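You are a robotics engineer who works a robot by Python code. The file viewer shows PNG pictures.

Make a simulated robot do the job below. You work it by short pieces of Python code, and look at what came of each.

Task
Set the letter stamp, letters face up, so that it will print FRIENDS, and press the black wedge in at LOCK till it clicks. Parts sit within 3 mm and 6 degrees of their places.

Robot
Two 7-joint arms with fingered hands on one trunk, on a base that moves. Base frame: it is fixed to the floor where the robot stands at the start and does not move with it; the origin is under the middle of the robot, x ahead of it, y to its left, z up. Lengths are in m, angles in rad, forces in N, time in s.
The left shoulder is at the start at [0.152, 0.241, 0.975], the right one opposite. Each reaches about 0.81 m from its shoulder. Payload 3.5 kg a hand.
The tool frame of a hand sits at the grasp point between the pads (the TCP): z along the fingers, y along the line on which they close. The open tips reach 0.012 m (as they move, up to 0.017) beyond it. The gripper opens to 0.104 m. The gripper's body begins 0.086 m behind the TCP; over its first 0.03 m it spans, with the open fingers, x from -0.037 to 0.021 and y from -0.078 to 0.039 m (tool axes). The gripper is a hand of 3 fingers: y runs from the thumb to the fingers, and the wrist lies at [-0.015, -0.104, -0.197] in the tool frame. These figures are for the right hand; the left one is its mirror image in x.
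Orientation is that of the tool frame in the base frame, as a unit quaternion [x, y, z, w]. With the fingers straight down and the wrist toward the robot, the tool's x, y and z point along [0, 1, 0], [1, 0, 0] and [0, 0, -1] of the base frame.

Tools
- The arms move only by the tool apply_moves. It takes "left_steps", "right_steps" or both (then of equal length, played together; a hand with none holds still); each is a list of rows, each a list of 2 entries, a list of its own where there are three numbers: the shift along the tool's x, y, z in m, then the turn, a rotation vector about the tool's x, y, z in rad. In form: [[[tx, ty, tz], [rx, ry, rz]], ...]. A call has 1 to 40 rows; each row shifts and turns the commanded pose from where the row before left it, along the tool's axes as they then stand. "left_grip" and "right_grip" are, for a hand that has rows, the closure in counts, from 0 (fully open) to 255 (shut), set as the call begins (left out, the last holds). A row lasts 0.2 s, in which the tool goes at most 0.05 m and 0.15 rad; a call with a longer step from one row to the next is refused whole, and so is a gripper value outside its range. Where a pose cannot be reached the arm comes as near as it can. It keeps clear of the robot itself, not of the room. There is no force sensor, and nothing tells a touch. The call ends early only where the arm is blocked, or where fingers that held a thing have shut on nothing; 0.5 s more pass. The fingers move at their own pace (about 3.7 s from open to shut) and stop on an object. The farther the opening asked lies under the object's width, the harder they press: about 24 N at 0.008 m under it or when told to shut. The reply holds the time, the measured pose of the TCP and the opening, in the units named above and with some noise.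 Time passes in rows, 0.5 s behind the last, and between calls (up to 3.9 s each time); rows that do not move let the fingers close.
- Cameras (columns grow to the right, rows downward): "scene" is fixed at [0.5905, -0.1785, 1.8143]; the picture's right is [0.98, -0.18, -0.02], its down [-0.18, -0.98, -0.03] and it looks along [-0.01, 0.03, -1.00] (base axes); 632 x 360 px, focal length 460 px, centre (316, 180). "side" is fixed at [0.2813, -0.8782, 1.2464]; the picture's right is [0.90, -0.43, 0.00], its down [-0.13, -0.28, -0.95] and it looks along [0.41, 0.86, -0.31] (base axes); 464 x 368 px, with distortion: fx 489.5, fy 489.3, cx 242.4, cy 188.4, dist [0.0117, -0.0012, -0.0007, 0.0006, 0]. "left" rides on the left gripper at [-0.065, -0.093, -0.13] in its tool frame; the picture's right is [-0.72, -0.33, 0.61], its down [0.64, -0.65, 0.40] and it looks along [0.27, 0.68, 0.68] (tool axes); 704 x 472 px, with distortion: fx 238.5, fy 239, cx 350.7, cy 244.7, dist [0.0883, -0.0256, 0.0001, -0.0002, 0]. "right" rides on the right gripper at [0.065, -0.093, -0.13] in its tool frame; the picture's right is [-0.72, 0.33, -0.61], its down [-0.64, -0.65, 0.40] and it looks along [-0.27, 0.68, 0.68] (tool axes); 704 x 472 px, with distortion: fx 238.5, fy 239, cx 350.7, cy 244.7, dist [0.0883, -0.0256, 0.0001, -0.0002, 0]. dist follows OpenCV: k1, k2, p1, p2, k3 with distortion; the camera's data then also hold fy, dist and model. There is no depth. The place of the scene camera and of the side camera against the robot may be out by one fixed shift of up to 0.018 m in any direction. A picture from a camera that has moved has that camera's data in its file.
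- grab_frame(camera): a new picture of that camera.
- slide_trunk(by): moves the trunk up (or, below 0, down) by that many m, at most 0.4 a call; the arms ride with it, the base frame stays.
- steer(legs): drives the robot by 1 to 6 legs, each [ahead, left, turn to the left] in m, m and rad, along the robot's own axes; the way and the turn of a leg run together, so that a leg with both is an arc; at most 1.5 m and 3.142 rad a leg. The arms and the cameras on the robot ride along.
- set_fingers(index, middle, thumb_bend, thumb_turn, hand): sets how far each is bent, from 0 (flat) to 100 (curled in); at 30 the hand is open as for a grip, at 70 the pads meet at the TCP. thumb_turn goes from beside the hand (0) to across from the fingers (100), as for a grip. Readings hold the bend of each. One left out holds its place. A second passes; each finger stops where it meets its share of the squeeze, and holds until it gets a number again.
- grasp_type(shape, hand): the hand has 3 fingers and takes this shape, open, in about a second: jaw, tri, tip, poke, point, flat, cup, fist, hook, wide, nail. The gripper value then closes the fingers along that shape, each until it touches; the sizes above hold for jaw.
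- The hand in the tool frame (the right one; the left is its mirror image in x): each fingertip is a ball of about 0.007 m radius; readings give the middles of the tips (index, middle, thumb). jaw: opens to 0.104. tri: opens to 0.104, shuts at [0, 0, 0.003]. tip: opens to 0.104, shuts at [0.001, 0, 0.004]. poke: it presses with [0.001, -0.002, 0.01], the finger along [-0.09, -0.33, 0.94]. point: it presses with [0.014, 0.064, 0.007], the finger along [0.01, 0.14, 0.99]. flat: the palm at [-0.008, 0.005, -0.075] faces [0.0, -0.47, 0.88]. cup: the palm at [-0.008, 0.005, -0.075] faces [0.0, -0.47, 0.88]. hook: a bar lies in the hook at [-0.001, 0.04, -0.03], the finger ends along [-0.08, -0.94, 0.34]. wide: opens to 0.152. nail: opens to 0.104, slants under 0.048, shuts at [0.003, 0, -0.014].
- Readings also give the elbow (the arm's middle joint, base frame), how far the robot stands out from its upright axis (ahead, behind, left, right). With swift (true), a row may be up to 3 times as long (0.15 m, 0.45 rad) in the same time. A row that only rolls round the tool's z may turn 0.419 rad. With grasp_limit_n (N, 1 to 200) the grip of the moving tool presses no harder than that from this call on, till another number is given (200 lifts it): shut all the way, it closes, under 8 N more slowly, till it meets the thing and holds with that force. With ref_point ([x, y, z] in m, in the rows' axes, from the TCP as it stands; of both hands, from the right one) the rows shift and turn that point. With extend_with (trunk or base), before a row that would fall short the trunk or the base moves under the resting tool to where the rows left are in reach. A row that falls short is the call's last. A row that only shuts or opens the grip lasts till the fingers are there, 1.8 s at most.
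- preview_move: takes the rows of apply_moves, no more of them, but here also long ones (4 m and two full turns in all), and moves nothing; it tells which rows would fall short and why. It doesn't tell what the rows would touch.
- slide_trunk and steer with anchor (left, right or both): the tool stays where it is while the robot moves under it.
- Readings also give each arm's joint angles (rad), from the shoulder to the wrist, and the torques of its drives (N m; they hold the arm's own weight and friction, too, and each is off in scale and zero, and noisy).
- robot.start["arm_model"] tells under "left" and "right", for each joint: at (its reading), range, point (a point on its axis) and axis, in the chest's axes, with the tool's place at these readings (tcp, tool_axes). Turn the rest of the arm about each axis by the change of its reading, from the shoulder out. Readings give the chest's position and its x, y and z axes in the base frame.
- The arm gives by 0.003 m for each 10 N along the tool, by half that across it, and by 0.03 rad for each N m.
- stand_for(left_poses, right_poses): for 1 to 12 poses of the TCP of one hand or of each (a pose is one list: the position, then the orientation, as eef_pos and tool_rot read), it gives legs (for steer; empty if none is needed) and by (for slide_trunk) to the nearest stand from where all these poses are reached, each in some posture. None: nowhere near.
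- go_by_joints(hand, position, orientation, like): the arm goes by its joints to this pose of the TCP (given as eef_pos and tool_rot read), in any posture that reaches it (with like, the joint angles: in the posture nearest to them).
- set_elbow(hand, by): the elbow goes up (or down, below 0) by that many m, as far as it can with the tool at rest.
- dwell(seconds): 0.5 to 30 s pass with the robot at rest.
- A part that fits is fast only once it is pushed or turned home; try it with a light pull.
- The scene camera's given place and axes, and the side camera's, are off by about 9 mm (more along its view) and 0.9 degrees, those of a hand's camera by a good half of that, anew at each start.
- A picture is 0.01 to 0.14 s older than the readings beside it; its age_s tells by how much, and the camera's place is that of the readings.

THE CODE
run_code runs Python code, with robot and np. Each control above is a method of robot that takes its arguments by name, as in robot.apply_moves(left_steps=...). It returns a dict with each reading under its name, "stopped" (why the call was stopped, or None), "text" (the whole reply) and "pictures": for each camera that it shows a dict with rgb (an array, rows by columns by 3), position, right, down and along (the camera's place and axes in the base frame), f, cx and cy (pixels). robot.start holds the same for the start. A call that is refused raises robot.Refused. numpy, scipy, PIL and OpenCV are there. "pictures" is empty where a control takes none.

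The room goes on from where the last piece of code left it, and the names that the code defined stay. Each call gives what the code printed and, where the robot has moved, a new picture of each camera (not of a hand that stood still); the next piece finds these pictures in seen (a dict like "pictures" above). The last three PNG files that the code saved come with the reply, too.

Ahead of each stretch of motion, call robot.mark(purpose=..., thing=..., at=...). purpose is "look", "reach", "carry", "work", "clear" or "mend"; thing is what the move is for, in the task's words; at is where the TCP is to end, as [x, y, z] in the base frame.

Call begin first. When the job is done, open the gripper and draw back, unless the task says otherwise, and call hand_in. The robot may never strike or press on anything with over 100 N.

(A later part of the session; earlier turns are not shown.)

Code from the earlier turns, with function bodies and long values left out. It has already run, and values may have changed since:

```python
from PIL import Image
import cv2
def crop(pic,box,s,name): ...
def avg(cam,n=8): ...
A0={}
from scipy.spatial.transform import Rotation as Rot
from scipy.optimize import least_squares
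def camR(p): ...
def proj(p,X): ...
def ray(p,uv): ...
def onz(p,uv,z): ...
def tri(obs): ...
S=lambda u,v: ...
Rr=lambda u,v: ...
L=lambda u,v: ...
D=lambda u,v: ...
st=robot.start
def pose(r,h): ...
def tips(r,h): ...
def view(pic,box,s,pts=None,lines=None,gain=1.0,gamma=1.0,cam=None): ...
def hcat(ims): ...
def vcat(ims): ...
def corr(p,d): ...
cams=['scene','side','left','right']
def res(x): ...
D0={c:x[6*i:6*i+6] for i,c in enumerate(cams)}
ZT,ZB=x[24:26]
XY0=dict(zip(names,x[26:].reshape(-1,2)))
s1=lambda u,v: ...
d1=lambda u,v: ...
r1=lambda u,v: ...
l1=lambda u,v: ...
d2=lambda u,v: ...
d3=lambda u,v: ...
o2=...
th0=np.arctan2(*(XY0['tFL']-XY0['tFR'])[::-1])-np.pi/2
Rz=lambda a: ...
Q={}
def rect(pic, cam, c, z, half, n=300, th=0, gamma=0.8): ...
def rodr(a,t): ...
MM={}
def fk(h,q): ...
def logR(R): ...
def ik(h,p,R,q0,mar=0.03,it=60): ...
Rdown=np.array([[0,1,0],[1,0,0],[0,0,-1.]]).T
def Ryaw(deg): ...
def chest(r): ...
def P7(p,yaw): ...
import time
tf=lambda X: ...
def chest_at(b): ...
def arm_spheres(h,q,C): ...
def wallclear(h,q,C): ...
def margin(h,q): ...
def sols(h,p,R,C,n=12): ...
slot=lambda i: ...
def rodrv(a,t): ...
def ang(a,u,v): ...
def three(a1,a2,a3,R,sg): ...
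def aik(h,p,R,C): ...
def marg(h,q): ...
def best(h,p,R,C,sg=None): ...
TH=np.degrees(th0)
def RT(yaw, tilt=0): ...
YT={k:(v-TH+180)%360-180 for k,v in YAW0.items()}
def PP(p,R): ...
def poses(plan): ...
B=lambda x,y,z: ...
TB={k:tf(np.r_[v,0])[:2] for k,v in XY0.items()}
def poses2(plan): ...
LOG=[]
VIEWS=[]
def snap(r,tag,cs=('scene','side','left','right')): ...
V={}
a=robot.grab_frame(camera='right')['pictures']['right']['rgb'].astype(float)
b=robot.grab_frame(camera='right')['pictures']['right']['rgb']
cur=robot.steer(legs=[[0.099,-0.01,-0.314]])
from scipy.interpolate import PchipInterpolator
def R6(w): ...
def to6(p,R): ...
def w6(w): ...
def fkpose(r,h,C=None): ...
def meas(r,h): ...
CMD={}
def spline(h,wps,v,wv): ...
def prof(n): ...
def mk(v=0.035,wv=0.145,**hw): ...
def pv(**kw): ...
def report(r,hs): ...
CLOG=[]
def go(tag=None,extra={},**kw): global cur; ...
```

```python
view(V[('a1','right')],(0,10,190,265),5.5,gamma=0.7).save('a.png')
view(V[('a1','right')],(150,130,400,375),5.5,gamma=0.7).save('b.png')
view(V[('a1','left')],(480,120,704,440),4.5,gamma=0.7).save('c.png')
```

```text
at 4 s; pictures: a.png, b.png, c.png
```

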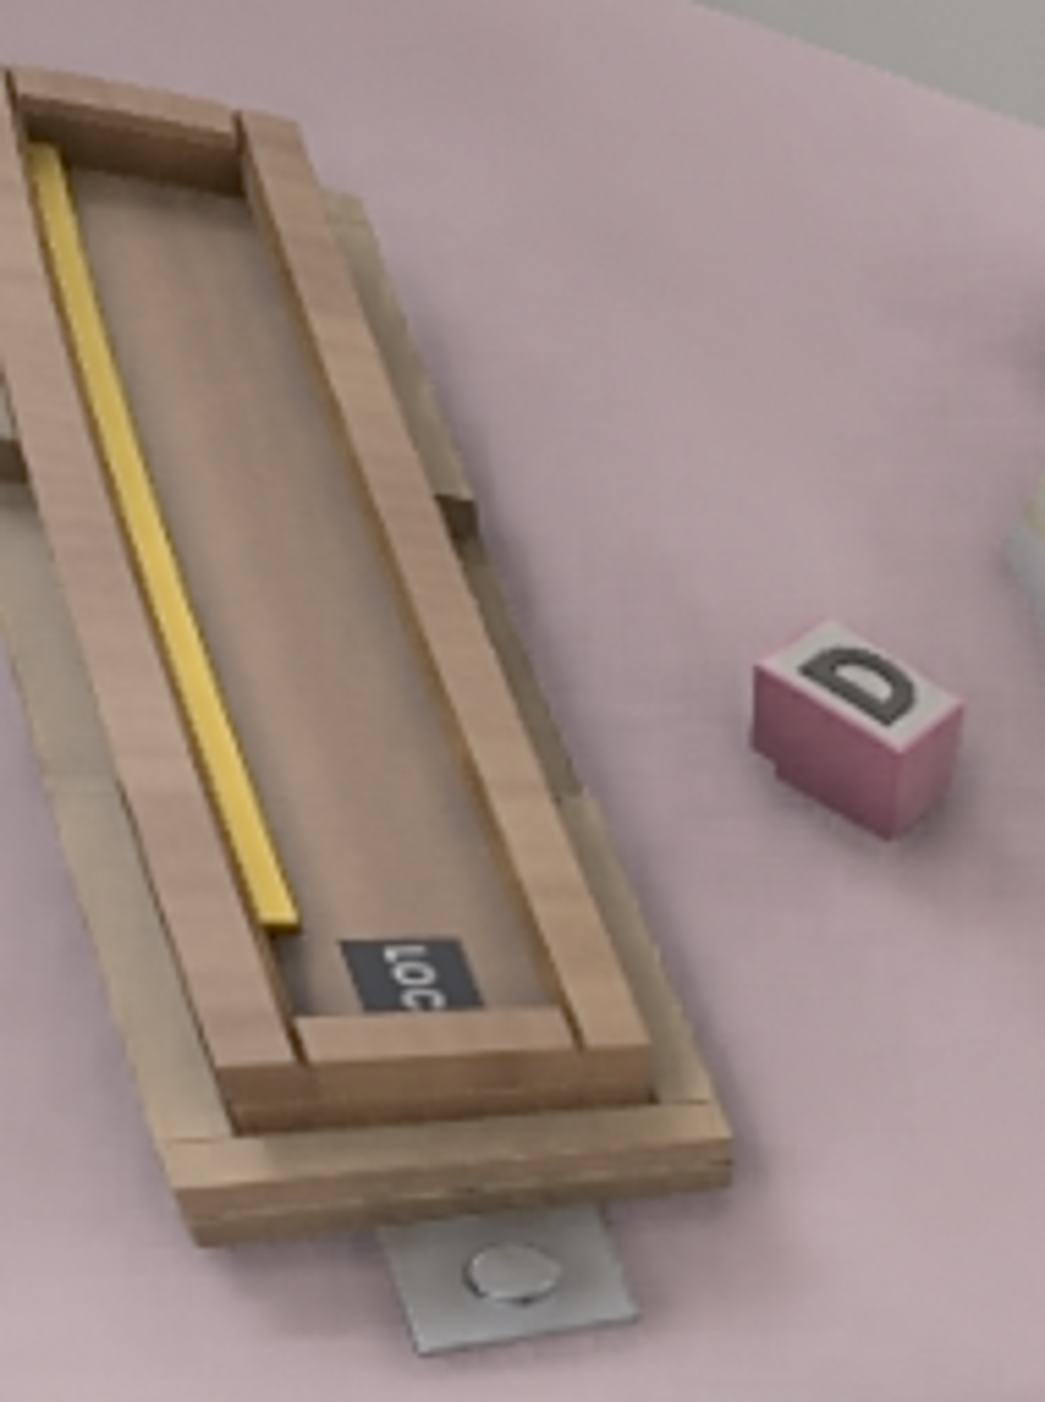

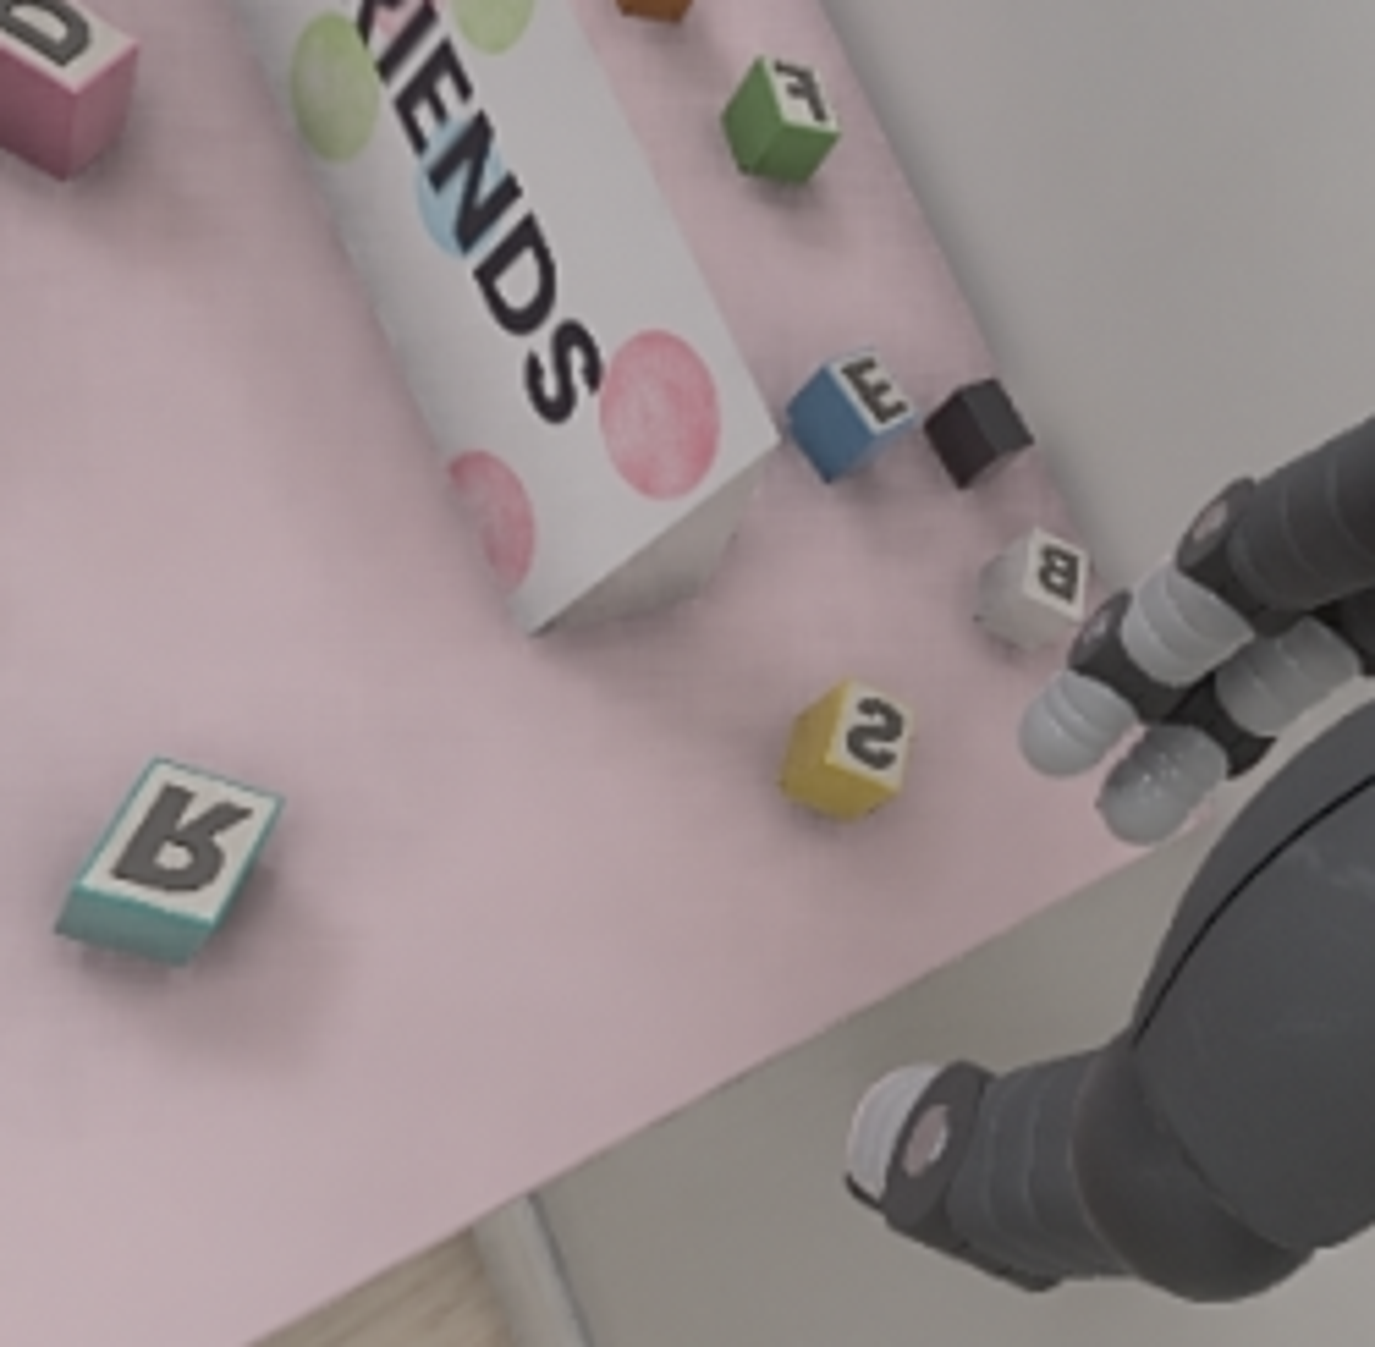

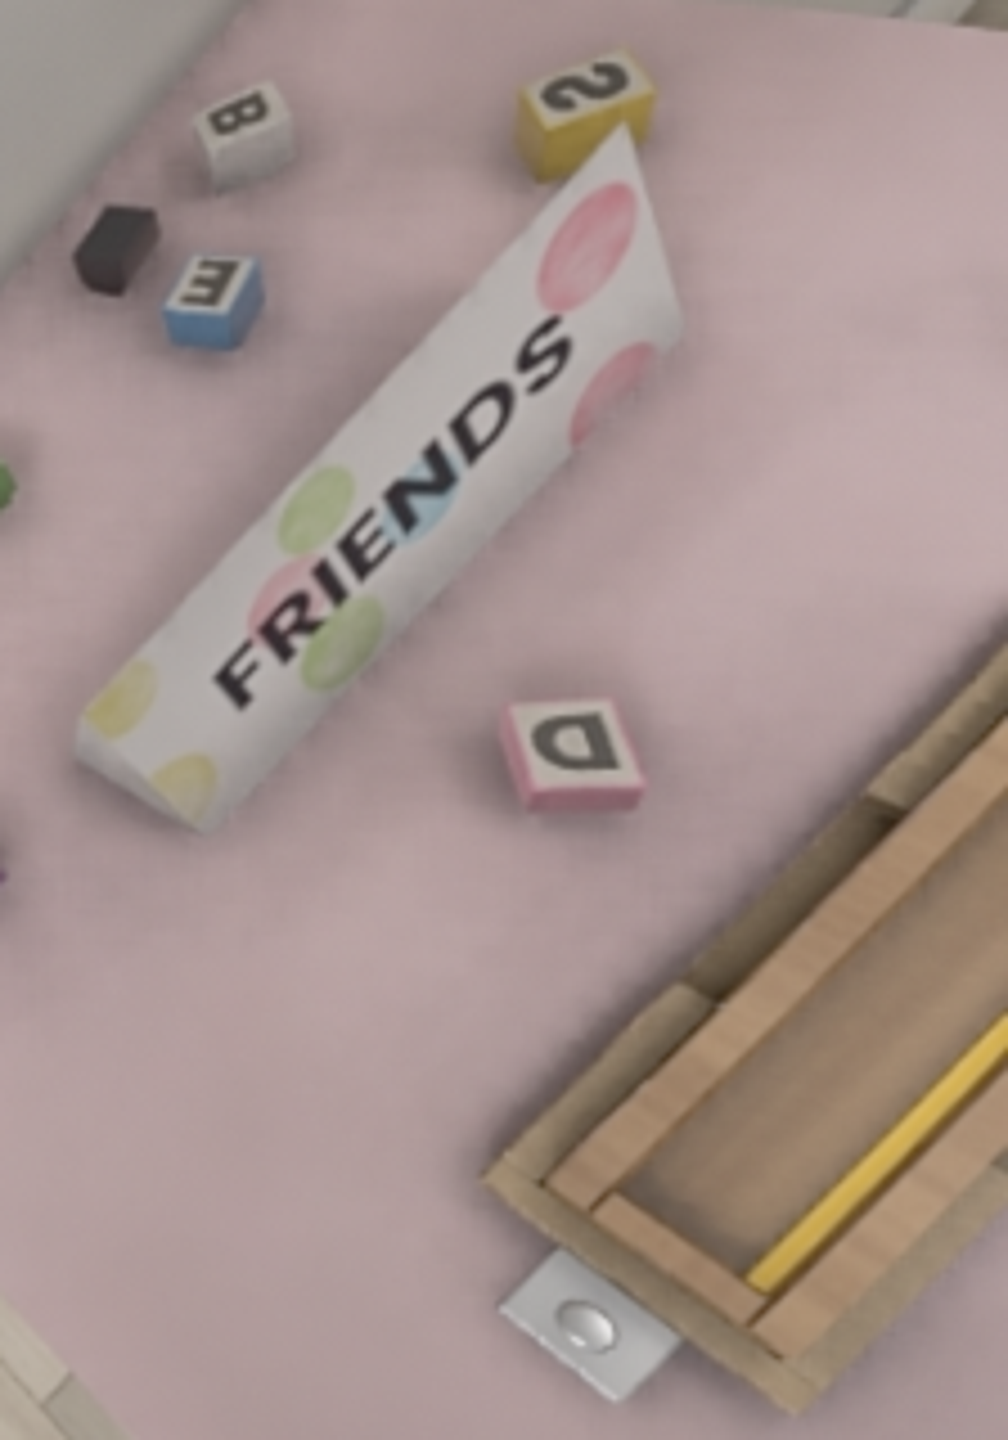

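```python
def arc(cx,cy,rx,ry,a0,a1,n=12): a=np.radians(np.linspace(a0,a1,n)); return list(zip(cx+rx*np.cos(a),cy+ry*np.sin(a)))
def rc(x0,y0,x1,y1): return [(x0,y0),(x1,y0),(x1,y1),(x0,y1)]
def stroke(pts,w):
    p=np.array(pts); t=np.gradient(p,axis=0); t/=np.linalg.norm(t,axis=1)[:,None]; n=np.c_[-t[:,1],t[:,0]]*w/2
    return list(p+n)+list((p-n)[::-1])
H2=8.5
# unmirrored glyphs in mm (x right, y up): list of (polygon, ink)
GL={'I':[(rc(-1.9,-H2,1.9,H2),1)],
'E':[(rc(-5,-H2,-1.3,H2),1),(rc(-5,5.5,5,H2),1),(rc(-5,-H2,5,-5.5),1),(rc(-5,-1.2,4.6,1.8),1)],
'F':[(rc(-5,-H2,-1.3,H2),1),(rc(-5,5.5,5,H2),1),(rc(-5,-1.8,4.6,1.2),1)],
'D':[([(-7,H2),(-7,-H2)]+arc(-1.7,0,8.7,H2,-90,90),1),([(-3.4,5.5),(-3.4,-5.5)]+arc(-1.7,0,5,5.5,-90,90),0)],
'N':[(rc(-7,-H2,-3.8,H2),1),(rc(3.8,-H2,7,H2),1),([(-7,H2),(-2.6,H2),(7,-H2),(2.6,-H2)],1)],
'Z':[(rc(-6,5.5,6.2,H2),1),(rc(-6.3,-H2,6.3,-5.5),1),([(2,6),(6.2,6),(-2,-6),(-6.3,-6)],1)],
'P':[(rc(-5.9,-H2,-2.2,H2),1),([(-5,H2),(-5,-2.5)]+arc(-0.4,3,6.3,5.5,-90,90),1),([(-2.2,5.5),(-2.2,0.5)]+arc(-0.6,3,2.8,2.5,-90,90),0)],
'R':[(rc(-6.8,-H2,-3.1,H2),1),([(-6,H2),(-6,-2)]+arc(-1.2,3.25,6.3,5.25,-90,90),1),([(-1.6,-1.5),(1.8,-1),(6.8,-H2),(2.7,-H2)],1),([(-3.1,5.5),(-3.1,1)]+arc(-1.3,3.25,2.7,2.25,-90,90),0)],
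'B':[([(-6.3,H2),(-6.3,0)]+arc(0,4.25,5.8,4.25,-90,90),1),([(-6.3,1),(-6.3,-H2)]+arc(0.2,-3.75,6.1,4.75,-90,90),1),([(-2.7,5.5),(-2.7,1.8)]+arc(-0.2,3.65,2.3,1.85,-90,90),0),([(-2.7,-1.1),(-2.7,-5.5)]+arc(0,-3.3,2.6,2.2,-90,90),0)],
'S':[(stroke([(4.9,6.1),(3,6.9),(0.6,7.2),(-1.8,6.7),(-3.3,5.3),(-3.5,3.5),(-2.5,1.7),(0,0.1),(2.5,-1.4),(3.7,-3),(3.6,-5),(2,-6.7),(-0.6,-7.2),(-3.2,-6.9),(-5.1,-6.1)],3.3),1)]}
DIM=dict(l=0.024,w=0.020,h=0.028,gs=1.0,b=0.001,lz=0.0)
def block_polys(k,c,R,campos,D=None):
    # c: centre of the top face (base), R columns: letter up, letter left, vertical
    D=D or DIM; l,w,h=D['l']/2,D['w']/2,D['h']; n=0.0045; out=[]; e=R.T@(campos-c)
    prof_=[(l,0),(l,-h),(-l+n,-h),(-l+n,-h+n),(-l,-h+n),(-l,0)]
    if e[0]<-l+n: out.append((4,[(-l+n,-w,-h),(-l+n,w,-h),(-l+n,w,-h+n),(-l+n,-w,-h+n)]))
    if e[0]<-l: out.append((4,[(-l,-w,0),(-l,w,0),(-l,w,-h+n),(-l,-w,-h+n)]))
    if e[0]>l: out.append((4,[(l,-w,0),(l,w,0),(l,w,-h),(l,-w,-h)]))
    for s in(1,-1):
        if s*e[1]>w: out.append((5,[(x,s*w,z) for x,z in prof_]))
    out.append((1,[(x,y,0) for x,y in rc(-l,-w,l,w)])); b=D['b']
    out.append((2,[(x,y,0) for x,y in rc(-l+b,-w+b,l-b,w-b)]))
    for poly,ink in GL[k]: out.append((3 if ink else 2,[(y*1e-3*D['gs'],x*1e-3*D['gs'],D['lz']) for x,y in poly]))
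    return [(cl,c+np.array(p)@R.T) for cl,p in out]
SS=8; SIG=dict(scene=0.45,side=0.5,left=0.7,right=0.5)
def raster(polys2,box,ncl,sig):
    W,H=box[2]-box[0],box[3]-box[1]; lab=np.zeros((H*SS,W*SS),np.uint8)
    for cl,uv in polys2:
        cv2.fillPoly(lab,[np.round(((uv-box[:2])*SS-0.5)*16).astype(np.int32)],int(cl),cv2.LINE_8,4)
    o=[]
    for c in range(ncl):
        m=cv2.resize((lab==c).astype(np.float32),(W*2,H*2),interpolation=cv2.INTER_AREA)
        o.append(cv2.resize(cv2.GaussianBlur(m,(0,0),sig*2),(W,H),interpolation=cv2.INTER_AREA))
    return np.stack(o,-1)
def photo(M,img,wt):
    H,W,n=M.shape; yy,xx=np.mgrid[-1:1:H*1j,-1:1:W*1j]; gi=[i for i in range(n) if i not in(1,2,3)]
    F=np.concatenate([M,M[...,gi]*xx[...,None],M[...,gi]*yy[...,None]],-1).reshape(H*W,-1); w=wt.reshape(-1,1)
    Fw=F*w; co=np.linalg.solve(Fw.T@Fw+1e-2*np.eye(F.shape[1]),Fw.T@(img.reshape(-1,3)*w)); syn=F@co
    return ((syn-img.reshape(-1,3))*w).ravel(),syn.reshape(H,W,3)
def gn(f,x0,steps,it=8,prior=None):
    x=np.array(x0,float); steps=np.array(steps,float)
    for i in range(it):
        r=f(x); J=np.stack([(f(x+d)-f(x-d))/2 for d in np.diag(steps)],1)
        dx=-np.linalg.solve(J.T@J+1e-6*np.eye(len(x)),J.T@r); dx*=min(1,5/np.abs(dx).max()); x+=dx*steps
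        if np.abs(dx).max()<0.05: break
    return x,f(x),J/steps
def region(v,p2,pad=2.0,occ=None):
    allp=np.concatenate([uv for _,uv in p2]); Hh,Ww=v['f32'].shape[:2]
    box=np.r_[np.floor(allp.min(0))-5,np.ceil(allp.max(0))+5].astype(int); box=np.clip(box,0,[Ww,Hh,Ww,Hh])
    if box[2]-box[0]<6 or box[3]-box[1]<6: return None
    M=raster([(1,uv) for _,uv in p2],box,2,0.3)[...,1]; dist=cv2.distanceTransform((M<0.5).astype(np.uint8),cv2.DIST_L2,3)
    wt=np.clip(pad+0.5-dist,0,1)
    if occ is not None: wt=wt*(1-occ[box[1]:box[3],box[0]:box[2]])
    return box,wt,v['f32'][box[1]:box[3],box[0]:box[2]]
def shift_fit(v,cam,k,c,R,search=0):
    p2=[(cl,proj(cam,X)) for cl,X in block_polys(k,c,R,cam['position'])]; allp=np.concatenate([uv for _,uv in p2]); Hh,Ww=v['f32'].shape[:2]
    if ((c-cam['position'])@cam['along'])/np.linalg.norm(c-cam['position'])<0.5 or allp.min()<3 or allp[:,0].max()>Ww-3 or allp[:,1].max()>Hh-3: return None
    sg=SIG[v['cam']]; d=np.zeros(2)
    if search:
        box,wt,img=region(v,p2); M=raster(p2,box,6,sg); bst=None
        big=np.pad(v['f32'],((search,search),(search,search),(0,0)),'edge')
        for du in range(-search,search+1):
            for dv in range(-search,search+1):
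                im=big[box[1]+dv+search:box[3]+dv+search,box[0]+du+search:box[2]+du+search]
                e=np.sum(photo(M,im,wt)[0]**2)/np.sum(((im-im[wt>0].mean(0))*wt[...,None])**2)
                if bst is None or e<bst[0]: bst=(e,du,dv)
        d=np.array(bst[1:],float)
    box,wt,img=region(v,[(cl,uv+d) for cl,uv in p2])
    f=lambda d:photo(raster([(cl,uv+d) for cl,uv in p2],box,6,sg),img,wt)
    d,r,J=gn(lambda d:f(d)[0],d,[0.3,0.3]); q=np.sum(r**2)/np.sum(((img-img[wt>0].mean(0))*wt[...,None])**2)
    return dict(uv=proj(cam,c)[0]+d,d=d,q=q,img=img,syn=f(d)[1])
# nominal mounts of the hand cameras
MOUNT={}
for h in MM:
    L_=[(v['pose'][1].T@(v['position']-v['pose'][0]),v['pose'][1].T@camR(v)) for v in VIEWS if v['cam']==h]
    for a,b in L_: print(h,a,Rot.from_matrix(b).as_rotvec())
    MOUNT[h]=(np.mean([a for a,b in L_],0),Rot.from_matrix([b for a,b in L_]).mean().as_matrix())
YT.update(P=100,Z=-95,B=48)
t=time.time(); rows=[]
for key in[('start','scene'),('start','side'),('a1','right'),('a1','left')]:
    v=V[key]; cam=corr(v,D0[key[1]]); ims=[]
    for k in 'SDNEIRFZPB':
        o=shift_fit(v,cam,k,B(*TB[k],ZB),Rz(th0+np.radians(YT[k])),3)
        if o is None: continue
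        print(key,k,o['d'].round(2),round(o['q'],2))
        ims.append(vcat([Image.fromarray(np.clip(a*1.3,0,255).astype(np.uint8)).resize((140,140),Image.BICUBIC) for a in(o['img'],o['syn'])]))
    rows.append(hcat(ims))
vcat(rows).save('a.png'); print(time.time()-t)
```

```text
left [-0.0638 -0.0931 -0.1307] [-0.6793 -0.8378 -2.3454]
left [-0.0647 -0.093  -0.1287] [-0.6774 -0.8337 -2.3433]
left [-0.0653 -0.0932 -0.1305] [-0.681  -0.8365 -2.3432]
right [ 0.0654 -0.0931 -0.1283] [-0.6767  0.836   2.3446]
right [ 0.0656 -0.0928 -0.1299] [-0.6779  0.8331  2.3484]
right [ 0.0651 -0.0949 -0.13  ] [-0.6768  0.8343  2.3494]
('start', 'scene') S [-0.08  0.15] 0.26
('start', 'scene') D [ 0.46 -0.11] 0.32
('start', 'scene') N [-0.21  0.12] 0.21
('start', 'scene') E [-0.23 -0.02] 0.17
('start', 'scene') I [-0.04  0.02] 0.07
('start', 'scene') R [0.3  0.34] 0.2
('start', 'scene') F [ 0.36 -0.12] 0.15
('start', 'scene') Z [-0.21  0.11] 0.12
('start', 'scene') P [ 0.06 -0.14] 0.14
('start', 'scene') B [-0.29 -0.11] 0.13
('start', 'side') S [0.33 0.29] 0.17
('start', 'side') D [ 0.09 -0.2 ] 0.09
('start', 'side') N [-0.1  -0.03] 0.1
('start', 'side') E [-0.01  0.01] 0.08
('start', 'side') I [-0.06  0.11] 0.07
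('start', 'side') R [-0.02  0.31] 0.08
('start', 'side') F [ 0.35 -0.04] 0.1
('start', 'side') Z [-0.   3.1] 0.43
('start', 'side') P [ 0.16 -0.04] 0.08
('start', 'side') B [ 0.18 -0.02] 0.42
('a1', 'right') S [-0.37  0.78] 0.22
('a1', 'right') D [-0.12 -0.72] 0.16
('a1', 'right') N [-0.02 -0.91] 0.1
('a1', 'right') E [-0.47  0.18] 0.11
('a1', 'right') I [-0.26 -0.58] 0.04
('a1', 'right') R [-0.61  0.98] 0.22
('a1', 'right') F [ 0.24 -0.37] 0.08
('a1', 'right') Z [-0.55 -1.09] 0.36
('a1', 'right') P [-0.23 -1.14] 0.19
('a1', 'right') B [-0.48  0.28] 0.13
('a1', 'left') S [1.15 0.46] 0.38
('a1', 'left') D [0.02 0.16] 0.28
('a1', 'left') N [0.72 0.31] 0.14
('a1', 'left') E [1.06 0.48] 0.09
('a1', 'left') I [0.67 0.49] 0.04
('a1', 'left') F [0.15 0.26] 0.05
('a1', 'left') Z [1.18 0.41] 0.07
('a1', 'left') P [0.45 0.35] 0.07
('a1', 'left') B [0.87 0.67] 0.11
1.1729583740234375
at 4 s; pictures: a.png
```

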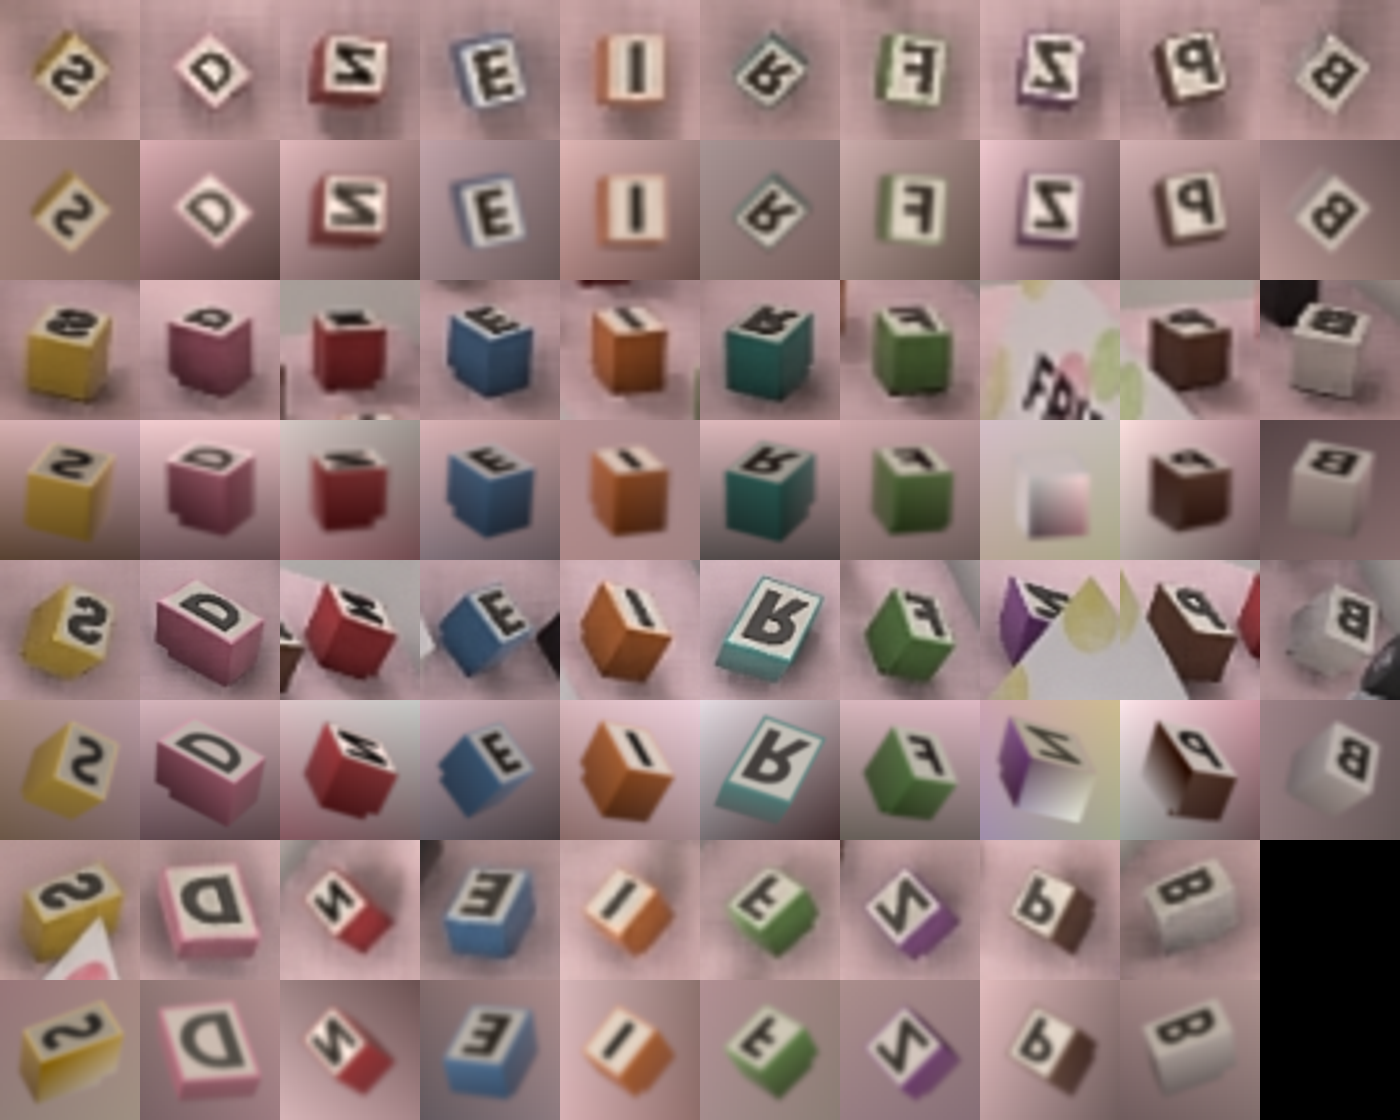

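```python
for v in VIEWS:
    if v['cam'] in MM: print(v['tag'],v['cam'],v['position'],v['along'],v['right'])
GP={k:np.array([1.0,1.0,0.2]) for k in GL}; GL0={k:[(np.array(p,float),i) for p,i in v] for k,v in GL.items()}
def offs(p,d):
    keep=np.linalg.norm(p-np.roll(p,1,0),axis=1)>1e-6; p=p[keep]
    e=np.roll(p,-1,0)-p; e/=np.linalg.norm(e,axis=1)[:,None]; n=np.c_[e[:,1],-e[:,0]]*np.sign(np.sum(p[:,0]*np.roll(p[:,1],-1)-p[:,1]*np.roll(p[:,0],-1)))
    m=n+np.roll(n,1,0); return p+d*m/np.maximum(1+(n*np.roll(n,1,0)).sum(1),0.5)[:,None]
def setglyph(k,g): GL[k]=[(offs(p*g[:2],g[2] if i else -g[2]),i) for p,i in GL0[k]]
for k in GL: setglyph(k,GP[k])
SIG=dict(scene=0.25,side=0.35,left=0.55,right=0.3)
BAD={('start','side','Z'),('start','side','B'),('a1','right','Z'),('a1','right','P'),('a1','left','S'),('start','left','S'),('stand','left','N'),('stand','right','Z'),('stand','right','P')}
USE=[('start','scene'),('start','side')]+[(t,h) for t in('start','stand','a1') for h in MM]
OBS={}
for key in USE:
    v=V[key]; cam=corr(v,D0[key[1]])
    for k in 'SDNEIRFZPB':
        if key+(k,) in BAD: continue
        o=shift_fit(v,cam,k,B(*TB[k],ZB),Rz(th0+np.radians(YT[k])),3)
        if o is not None and o['q']<0.35: OBS[key+(k,)]=o
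def camof(key): return corr(V[key],D0[key[1]]+DV.get(key,0))
DV={}
def mkterm(kk):
    key,k=kk[:2],kk[2]; v=V[key]; cam=camof(key); c=B(*TB[k],ZB); d0=OBS[kk]['uv']-proj(cam,c)[0]
    pol=lambda yaw,d,D:[(cl,proj(cam,X)+d0+d) for cl,X in block_polys(k,c,Rz(th0+np.radians(yaw)),cam['position'],D)]
    box,wt,img=region(v,pol(YT[k],0,DIM))
    return lambda yaw,d=0,D=None:photo(raster(pol(yaw,d,D),box,6,SIG[key[1]]),img,wt)[0]
def refit():
    for kk in list(OBS):
        cam=dict(camof(kk[:2])); c=B(*TB[kk[2]],ZB); d=OBS[kk]['uv']-proj(cam,c)[0]; cam['cx']+=d[0]; cam['cy']+=d[1]
        o=shift_fit(V[kk[:2]],cam,kk[2],c,Rz(th0+np.radians(YT[kk[2]])))
        if o: OBS[kk]=o
t=time.time()
for rep in range(2):
    for k in 'SDNEIRFZPB':
        T=[mkterm(kk) for kk in OBS if kk[2]==k]
        def f(x): setglyph(k,x[1:]); return np.concatenate([t_(x[0]) for t_ in T])
        x,r,J=gn(f,np.r_[YT[k],GP[k]],[1.5,0.03,0.03,0.1],4); YT[k]=x[0]; GP[k]=x[1:]; setglyph(k,GP[k])
        if rep: print(k,len(T),x)
    refit()
    T=[mkterm(kk) for kk in OBS]; ks=[kk[2] for kk in OBS]
    def f(x): D=dict(DIM,l=x[0],w=x[1],h=x[2],b=x[3],lz=x[4]); return np.concatenate([t_(YT[k],0,D) for t_,k in zip(T,ks)])
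    x,r,J=gn(f,[DIM[a] for a in('l','w','h','b','lz')],[4e-4]*3+[2e-4]*2,3); DIM.update(zip(('l','w','h','b','lz'),x)); print(x*1e3,np.sqrt(np.mean(r**2)))
    refit()
print(time.time()-t, np.round(sorted(o['q'] for o in OBS.values()),2))
```

```text
start left [ 0.4741 -0.0296  1.3536] [ 0.6844  0.2692 -0.6776] [-0.3249 -0.7193 -0.614 ]
start right [ 0.3507 -0.2404  1.2384] [ 0.6826 -0.2685 -0.6796] [ 0.3283 -0.7183  0.6135]
stand left [ 0.538  -0.2001  1.3509] [ 0.7322  0.0461 -0.6796] [-0.5328 -0.5827 -0.6136]
stand right [ 0.3571 -0.3623  1.2382] [ 0.5669 -0.4666 -0.679 ] [ 0.0892 -0.7845  0.6136]
a1 left [ 0.5562 -0.0392  1.2311] [ 0.7331 -0.0345 -0.6793] [-0.5936 -0.52   -0.6142]
a1 right [ 0.4545 -0.3745  1.0793] [ 0.731   0.0022 -0.6824] [ 0.5713 -0.549   0.6101]
[23.6593 19.7567 28.6745  0.8375  0.1145] 5.176462346480599
S 6 [48.2051  1.1865  0.9209  0.4487]
D 8 [-46.5866   0.9211   0.825    0.4491]
N 7 [174.2721   0.8941   0.7933   0.4279]
E 8 [-76.3382   1.1288   1.0369   0.1672]
I 8 [-90.647    1.0669   1.0513   0.2937]
R 6 [-130.0057    0.9709    0.9456    0.4314]
F 8 [82.612   1.1102  1.0445  0.2703]
Z 5 [-96.7683   1.0121   0.9884   0.2483]
P 6 [103.7473   1.1217   0.9963   0.1965]
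B 7 [51.6068  1.0239  0.9141  0.2309]
[23.5723 19.6871 28.6586  0.7486  0.1814] 5.114042549262606
9.623583793640137 [0.02 0.02 0.03 0.03 0.03 0.03 0.03 0.03 0.03 0.04 0.04 0.04 0.04 0.04 0.04 0.04 0.04 0.04 0.04 0.04 0.05 0.05 0.05 0.05 0.05 0.05 0.05 0.05 0.05 0.05 0.05
 0.05 0.05 0.05 0.05 0.05 0.05 0.05 0.05 0.05 0.06 0.06 0.06 0.06 0.06 0.06 0.06 0.07 0.07 0.07 0.07 0.08 0.08 0.08 0.09 0.09 0.09 0.09 0.1  0.1  0.1  0.1
 0.11 0.12 0.12 0.13 0.17 0.17 0.17]
at 4 s; pictures: none, as the robot has not moved
```

```python
MOUNT={'left':(np.array([-0.065,-0.093,-0.13]),Rot.from_rotvec([-0.678,-0.835,-2.3457]).as_matrix()),'right':(np.array([0.065,-0.093,-0.13]),Rot.from_rotvec([-0.678,0.835,2.3457]).as_matrix())}
RD={'start':st,'stand':LOG[0],'a1':LOG[1]}
def chest_avg(r):
    c0=np.array(r['chest position']); L_=[x for x in [st]+LOG if np.linalg.norm(np.array(x['chest position'])-c0)<0.004 and np.abs(np.array(x['chest axes'])-r['chest axes']).max()<0.0005]
    return np.mean([x['chest position'] for x in L_],0),Rot.from_matrix([np.array(x['chest axes']).T for x in L_]).mean().as_matrix()
def fused(r,h,v=None):
    Ps=[fkpose(r,h,chest_avg(r)),pose(r,h)]; w=[0.55,0.27]
    if v is not None:
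        R=camR(v)@MOUNT[h][1].T; Ps.append((v['position']-Ps[0][1]@MOUNT[h][0],R)); w.append(0.18)
    return np.average([p for p,_ in Ps],0,w),Rot.from_matrix([R for _,R in Ps]).mean(w).as_matrix()
def rd(tag): return RD[tag] if tag in RD else [c[2] for c in CLOG if c[0]==tag][-1]
def toolpose(key,dv=None):
    v=V[key]
    if 'fp' not in v: v['fp']=fused(rd(key[0]),key[1],v)
    dv=DV.get(key,np.zeros(6)) if dv is None else dv
    return v['fp'][0]+dv[:3],Rot.from_rotvec(dv[3:]).as_matrix()@v['fp'][1]
def camof(key,d=None,dv=None):
    v=V[key]; c=key[1]; q={a:v[a] for a in('position','right','down','along','f','cx','cy','fy','dist') if a in v}
    if c in MM:
        p,R=toolpose(key,dv); q['position']=p+R@MOUNT[c][0]; q['right'],q['down'],q['along']=(R@MOUNT[c][1]).T
    else:
        for a in('position','right','down','along'): q[a]=A0[c][a]
    return corr(q,D0[c] if d is None else d)
ra=lambda u,v:(u/5.5,10+v/5.5); la=lambda u,v:(480+u/4.5,120+v/4.5); rb=lambda u,v:(150+u/5.5,130+v/5.5)
MAN={}
for k in('oLN','oLF','oRN','oRF','lockLF','lockLN','cradleRN','cradleRF','cardTR','cardNR'):
    for c,uv in o2[k].items(): MAN[('start',c,k)]=(uv,0.5)
for k,uv in dict(oLF=ra(299,122),oRF=ra(650,1044),oRN=ra(214,1067),lockLN=ra(340,940),lockLF=ra(458,937),cradleRN=ra(174,1189),cradleRF=ra(732,1134),cardTR=rb(780,438),cardNR=rb(529,637),ribLN=ra(26,141),ribLF=ra(58,147)).items(): MAN[('a1','right',k)]=(uv,0.4)
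for k,uv in dict(oLF=la(549,1186),oLN=la(784,1358),cardTR=la(626,121),ribLF=la(746,1281),ribLN=la(767,1297)).items(): MAN[('a1','left',k)]=(uv,0.5)
TIPO=[(('start','right'),0,(354.6,241)),(('start','right'),1,(367.4,252.6)),(('start','left'),0,(342,238.4)),(('start','left'),1,(328.6,251)),
(('a1','right'),0,rb(1064,731)),(('a1','right'),1,rb(1143,798))]
PT={k:B(*TB[k],ZB) for k in 'SDNEIRFZPB'}; PT.update({k:Q[k] for k in Q if k!='W'}); PT['ribLN']=PT['ribLF']=Q['iLN']
def BA(verbose=True):
    global ZB
    ob=[(kk[:2],kk[2],np.array(o['uv']),0.15) for kk,o in OBS.items()]+[(kk[:2],kk[2],np.array(uv),s) for kk,(uv,s) in MAN.items()]
    keys=sorted({o[0] for o in ob}); hk=[k for k in keys if k[1] in MM]; nm=sorted({o[1] for o in ob})
    G={k:([nm.index(o[1]) for o in ob if o[0]==k],np.array([o[2] for o in ob if o[0]==k]),np.array([o[3] for o in ob if o[0]==k])) for k in keys}
    onT=[i for i,k in enumerate(nm) if len(k)==1]
    def un(x): return dict(zip(cams,x[:24].reshape(4,6))),dict(zip(hk,x[24:24+6*len(hk)].reshape(-1,6))),x[24+6*len(hk):].reshape(-1,3)
    cache={}
    def cm(k,d,dv):
        h=(k,d.tobytes(),None if dv is None else dv.tobytes())
        if h not in cache: cache[h]=camof(k,d,dv)
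        return cache[h]
    def res(x,show=False):
        d,dv,X=un(x); r=[]
        for k in keys:
            i,uv,s=G[k]; e=proj(cm(k,d[k[1]],dv.get(k)),X[i])-uv; r.append((e/s[:,None]).ravel())
            if show: print(k,len(i),'rms %.2f'%np.sqrt((e**2).mean()),[(nm[j],ee.round(1)) for j,ee,ss in zip(i,e,s) if np.abs(ee).max()>3*ss],(dv[k]*1e3).round(1) if k in dv else '')
        for k,j,uv in TIPO:
            p,R=toolpose(k,np.zeros(6)); e=proj(cm(k,d[k[1]],np.zeros(6)),p+R@V[k]['tips'][j])[0]-uv; r.append(e/1.0)
            if show: print('tip',k,j,e.round(1))
        r.append((X[onT,2]-X[onT,2].mean())/1e-4)
        for c in cams: r.append(d[c]/(np.repeat([0.012,0.012],3) if c not in MM else np.repeat([0.004,0.007],3)))
        for k in hk: r.append(dv[k]/np.repeat([0.0004,0.001],3))
        return np.concatenate(r)
    x0=np.r_[np.ravel([D0[c] for c in cams]),np.ravel([DV.get(k,np.zeros(6)) for k in hk]),np.ravel([PT[k] for k in nm])]
    s=least_squares(res,x0,x_scale=1e-3,loss='soft_l1',f_scale=2.0,max_nfev=15); d,dv,X=un(s.x); D0.update(d); DV.update(dv); PT.update(zip(nm,X))
    sd=un(np.sqrt(np.diag(np.linalg.inv(s.jac.T@s.jac+1e-3*np.eye(len(x0)))))); ZB=X[onT,2].mean()
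    for k in nm:
        if len(k)==1: TB[k]=tf(PT[k])[:2]
    if verbose: res(s.x,True)
    print('cost',round(s.cost,1),len(s.fun))
    for c in cams: print(c,(d[c]*1e3).round(1),(sd[0][c]*1e3).round(1))
    for k,e in zip(nm,sd[2]): print(k,(tf(PT[k])*1e3).round(1),(e*1e3).round(1))
BA()
def tipview(key,box,s=10):
    p,R=toolpose(key); return view(V[key],box,s,[np.r_[p+R@t,0.007] for t in V[key]['tips']],gamma=0.7,cam=camof(key))
hcat([tipview(('a1','right'),(295,225,395,365),7),tipview(('a1','left'),(300,225,400,365),7)]).save('a.png')
```

```text
('a1', 'left') 13 rms 0.37 [] [-0.1  0.1  0.   0.2  0.  -0.8]
('a1', 'right') 19 rms 0.25 [] [ 0.4 -0.3  0.2 -0.2  0.6 -0.2]
('stand', 'left') 9 rms 0.05 [] [ 0.2 -0.3  0.3 -0.7 -0.4  0. ]
('stand', 'right') 8 rms 0.05 [] [-0.1  0.2  0.1 -0.   0.4 -0. ]
('start', 'left') 14 rms 0.23 [] [ 0.1  0.1 -0.1  0.  -0.2  0.2]
('start', 'right') 20 rms 0.29 [] [ 0.3  0.4  0.1  0.1 -0.1  0.5]
('start', 'scene') 20 rms 0.21 [] 
('start', 'side') 16 rms 0.19 [] 
tip ('start', 'right') 0 [-0.4  0.6]
tip ('start', 'right') 1 [-0.  -0.3]
tip ('start', 'left') 0 [0.  1.3]
tip ('start', 'left') 1 [0.3 1.1]
tip ('a1', 'right') 0 [-1.3  0.5]
tip ('a1', 'right') 1 [0.2 1.3]
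cost 53.3 320
scene [-11.5   7.8   7.1  -6.  -13.5   2.4] [6.4 5.  1.6 5.1 6.5 2.2]
side [-6.7  5.5 11.2  9.4  6.9 -2. ] [1.9 1.5 1.6 1.2 2.1 1.7]
left [-4.4 -3.3  0.7 -4.   5.7  1. ] [0.8 0.7 1.3 2.  2.2 1.6]
right [ 5.2 -4.1 -3.8 -1.   7.7 -3.5] [0.5 0.6 1.2 1.7 1.4 1.5]
B [ 270.2 -157.4  827. ] [1.1 0.6 1.3]
D [ 82.4  -0.8 827.1] [0.9 0.5 1.3]
E [235.9 -93.9 827. ] [1.1 0.6 1.3]
F [260.5   3.8 827. ] [1.1 0.6 1.3]
I [244.5  61.8 827. ] [1.1 0.6 1.3]
N [273.9 163.7 827.1] [1.2 0.8 1.3]
P [222.2 136.7 827. ] [1.1 0.7 1.3]
R [  54.9 -164.5  827. ] [0.8 0.5 1.3]
S [ 188.3 -184.9  827. ] [1.  0.6 1.3]
Z [173.5 126.2 827.1] [1.1 0.6 1.3]
cardNR [ 132.2 -133.1  799.6] [1.  0.6 1.5]
cardTR [ 154.  -133.   885.8] [1.  0.6 1.3]
cradleRF [ 40.5 -88.2 817.3] [0.9 0.7 1.6]
cradleRN [-15.9 -88.4 816.4] [0.8 0.7 1.6]
lockLF [ 17.9 -55.5 825.2] [0.8 0.6 1.5]
lockLN [  6.3 -55.8 825.6] [0.8 0.6 1.4]
oLF [ 32.1  95.7 835.7] [0.9 0.7 1.4]
oLN [ -8.2  95.6 834.7] [0.9 0.7 1.6]
oRF [ 32.6 -81.  834.8] [0.9 0.7 1.5]
oRN [ -8.5 -81.5 835.8] [0.8 0.7 1.5]
ribLF [  2.8  86.5 830.4] [0.9 0.8 1.5]
ribLN [ -0.8  86.7 830.7] [0.9 0.8 1.6]
at 4 s; pictures: a.png
```

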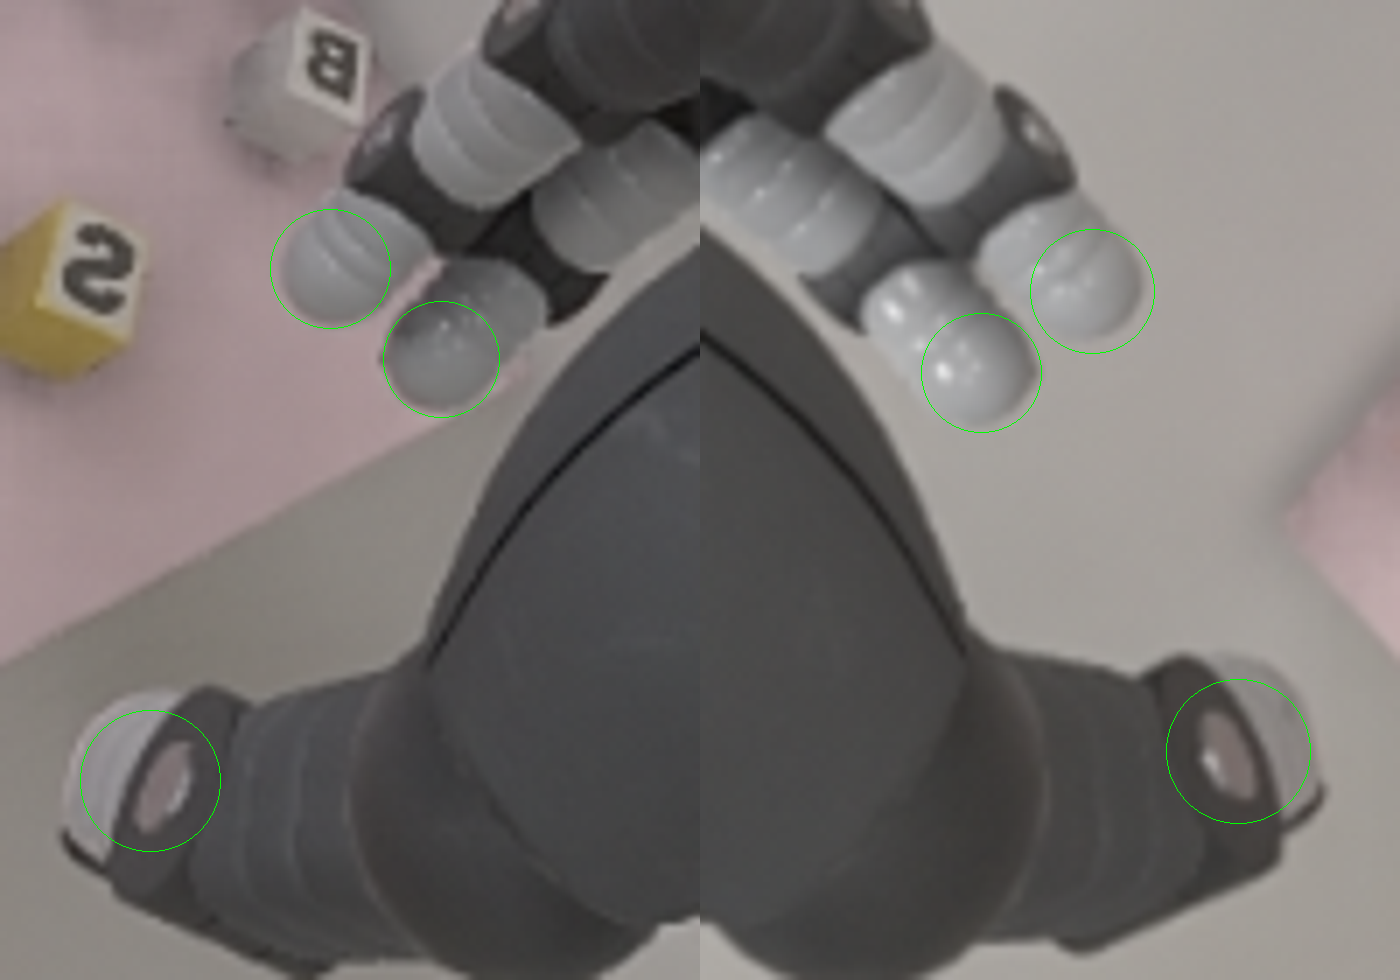

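```python
def addview(tag,hs,ks,search=2,qmax=0.2):
    for h in hs:
        key=(tag,h); cam=camof(key)
        for k in ks:
            o=shift_fit(V[key],cam,k,B(*TB[k],ZB),Rz(th0+np.radians(YT[k])),search)
            if o is None: continue
            print(h,k,o['d'].round(2),round(o['q'],2),end=' | ')
            if o['q']<qmax: OBS[key+(k,)]=o
        print()
def tcp_for(c,yaw,g,tilt=0):
    # c: table-frame point; g: the same point in the tool frame
    w=w6([0,0,0,yaw,tilt]); w[:3]=np.array(c)-Rz(th0).T@R6(w)@np.array(g); return w
up=lambda w,dz,dx=0,dy=0:w+np.array([dx,dy,dz,0,0,0])
GX={'right':-0.002,'left':0.0022}
gS=tcp_for([*TB['S'],ZB],YT['S'],[GX['right'],-0.0003,-0.0032]); print(gS)
go('S_h',right=[up(gS,0.06,-0.012,-0.008),up(gS,0.034)])
addview('S_h',['right'],'SDEIRFB')
view(V[('S_h','right')],(150,130,420,400),5,gamma=0.7).save('a.png')
```

```text
[ 0.187  -0.1834  0.8238 48.2051  0.      0.    ]
t 6.0 stopped None chest [0.224, -0.0667, 0.9822]
  right cmd [ 0.187  -0.1834  0.8578 48.2051  0.      0.    ] err [-0.1 -0.9 -0.   0.   0.   0.3] fk [ 0.3 -0.2  0.5 -0.  -0.1  0.1] w 0.0454
    q [1.979, 0.775, -1.347, 1.627, 1.679, -1.173, -0.12] elbow [-0.09 -0.43  0.99] wall 0.130 tau [14.88, 0.63, 5.49, -0.29, 0.15, 0.51, -0.01]
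    tips [[0.0065, 0.0299, 0.0043], [-0.0111, 0.0298, 0.0035], [0.0006, -0.031, 0.0032]] [52.0, 52.0, 52.0, 100.0]
right S [0.12 0.34] 0.28 | right D [-0.34 -0.85] 0.1 | right E [0.29 0.05] 0.07 | right I [ 0.28 -0.45] 0.03 | right F [ 0.35 -0.27] 0.07 | right B [3.21 0.99] 0.39 |
at 6 s; pictures: scene, right, side, a.png
```

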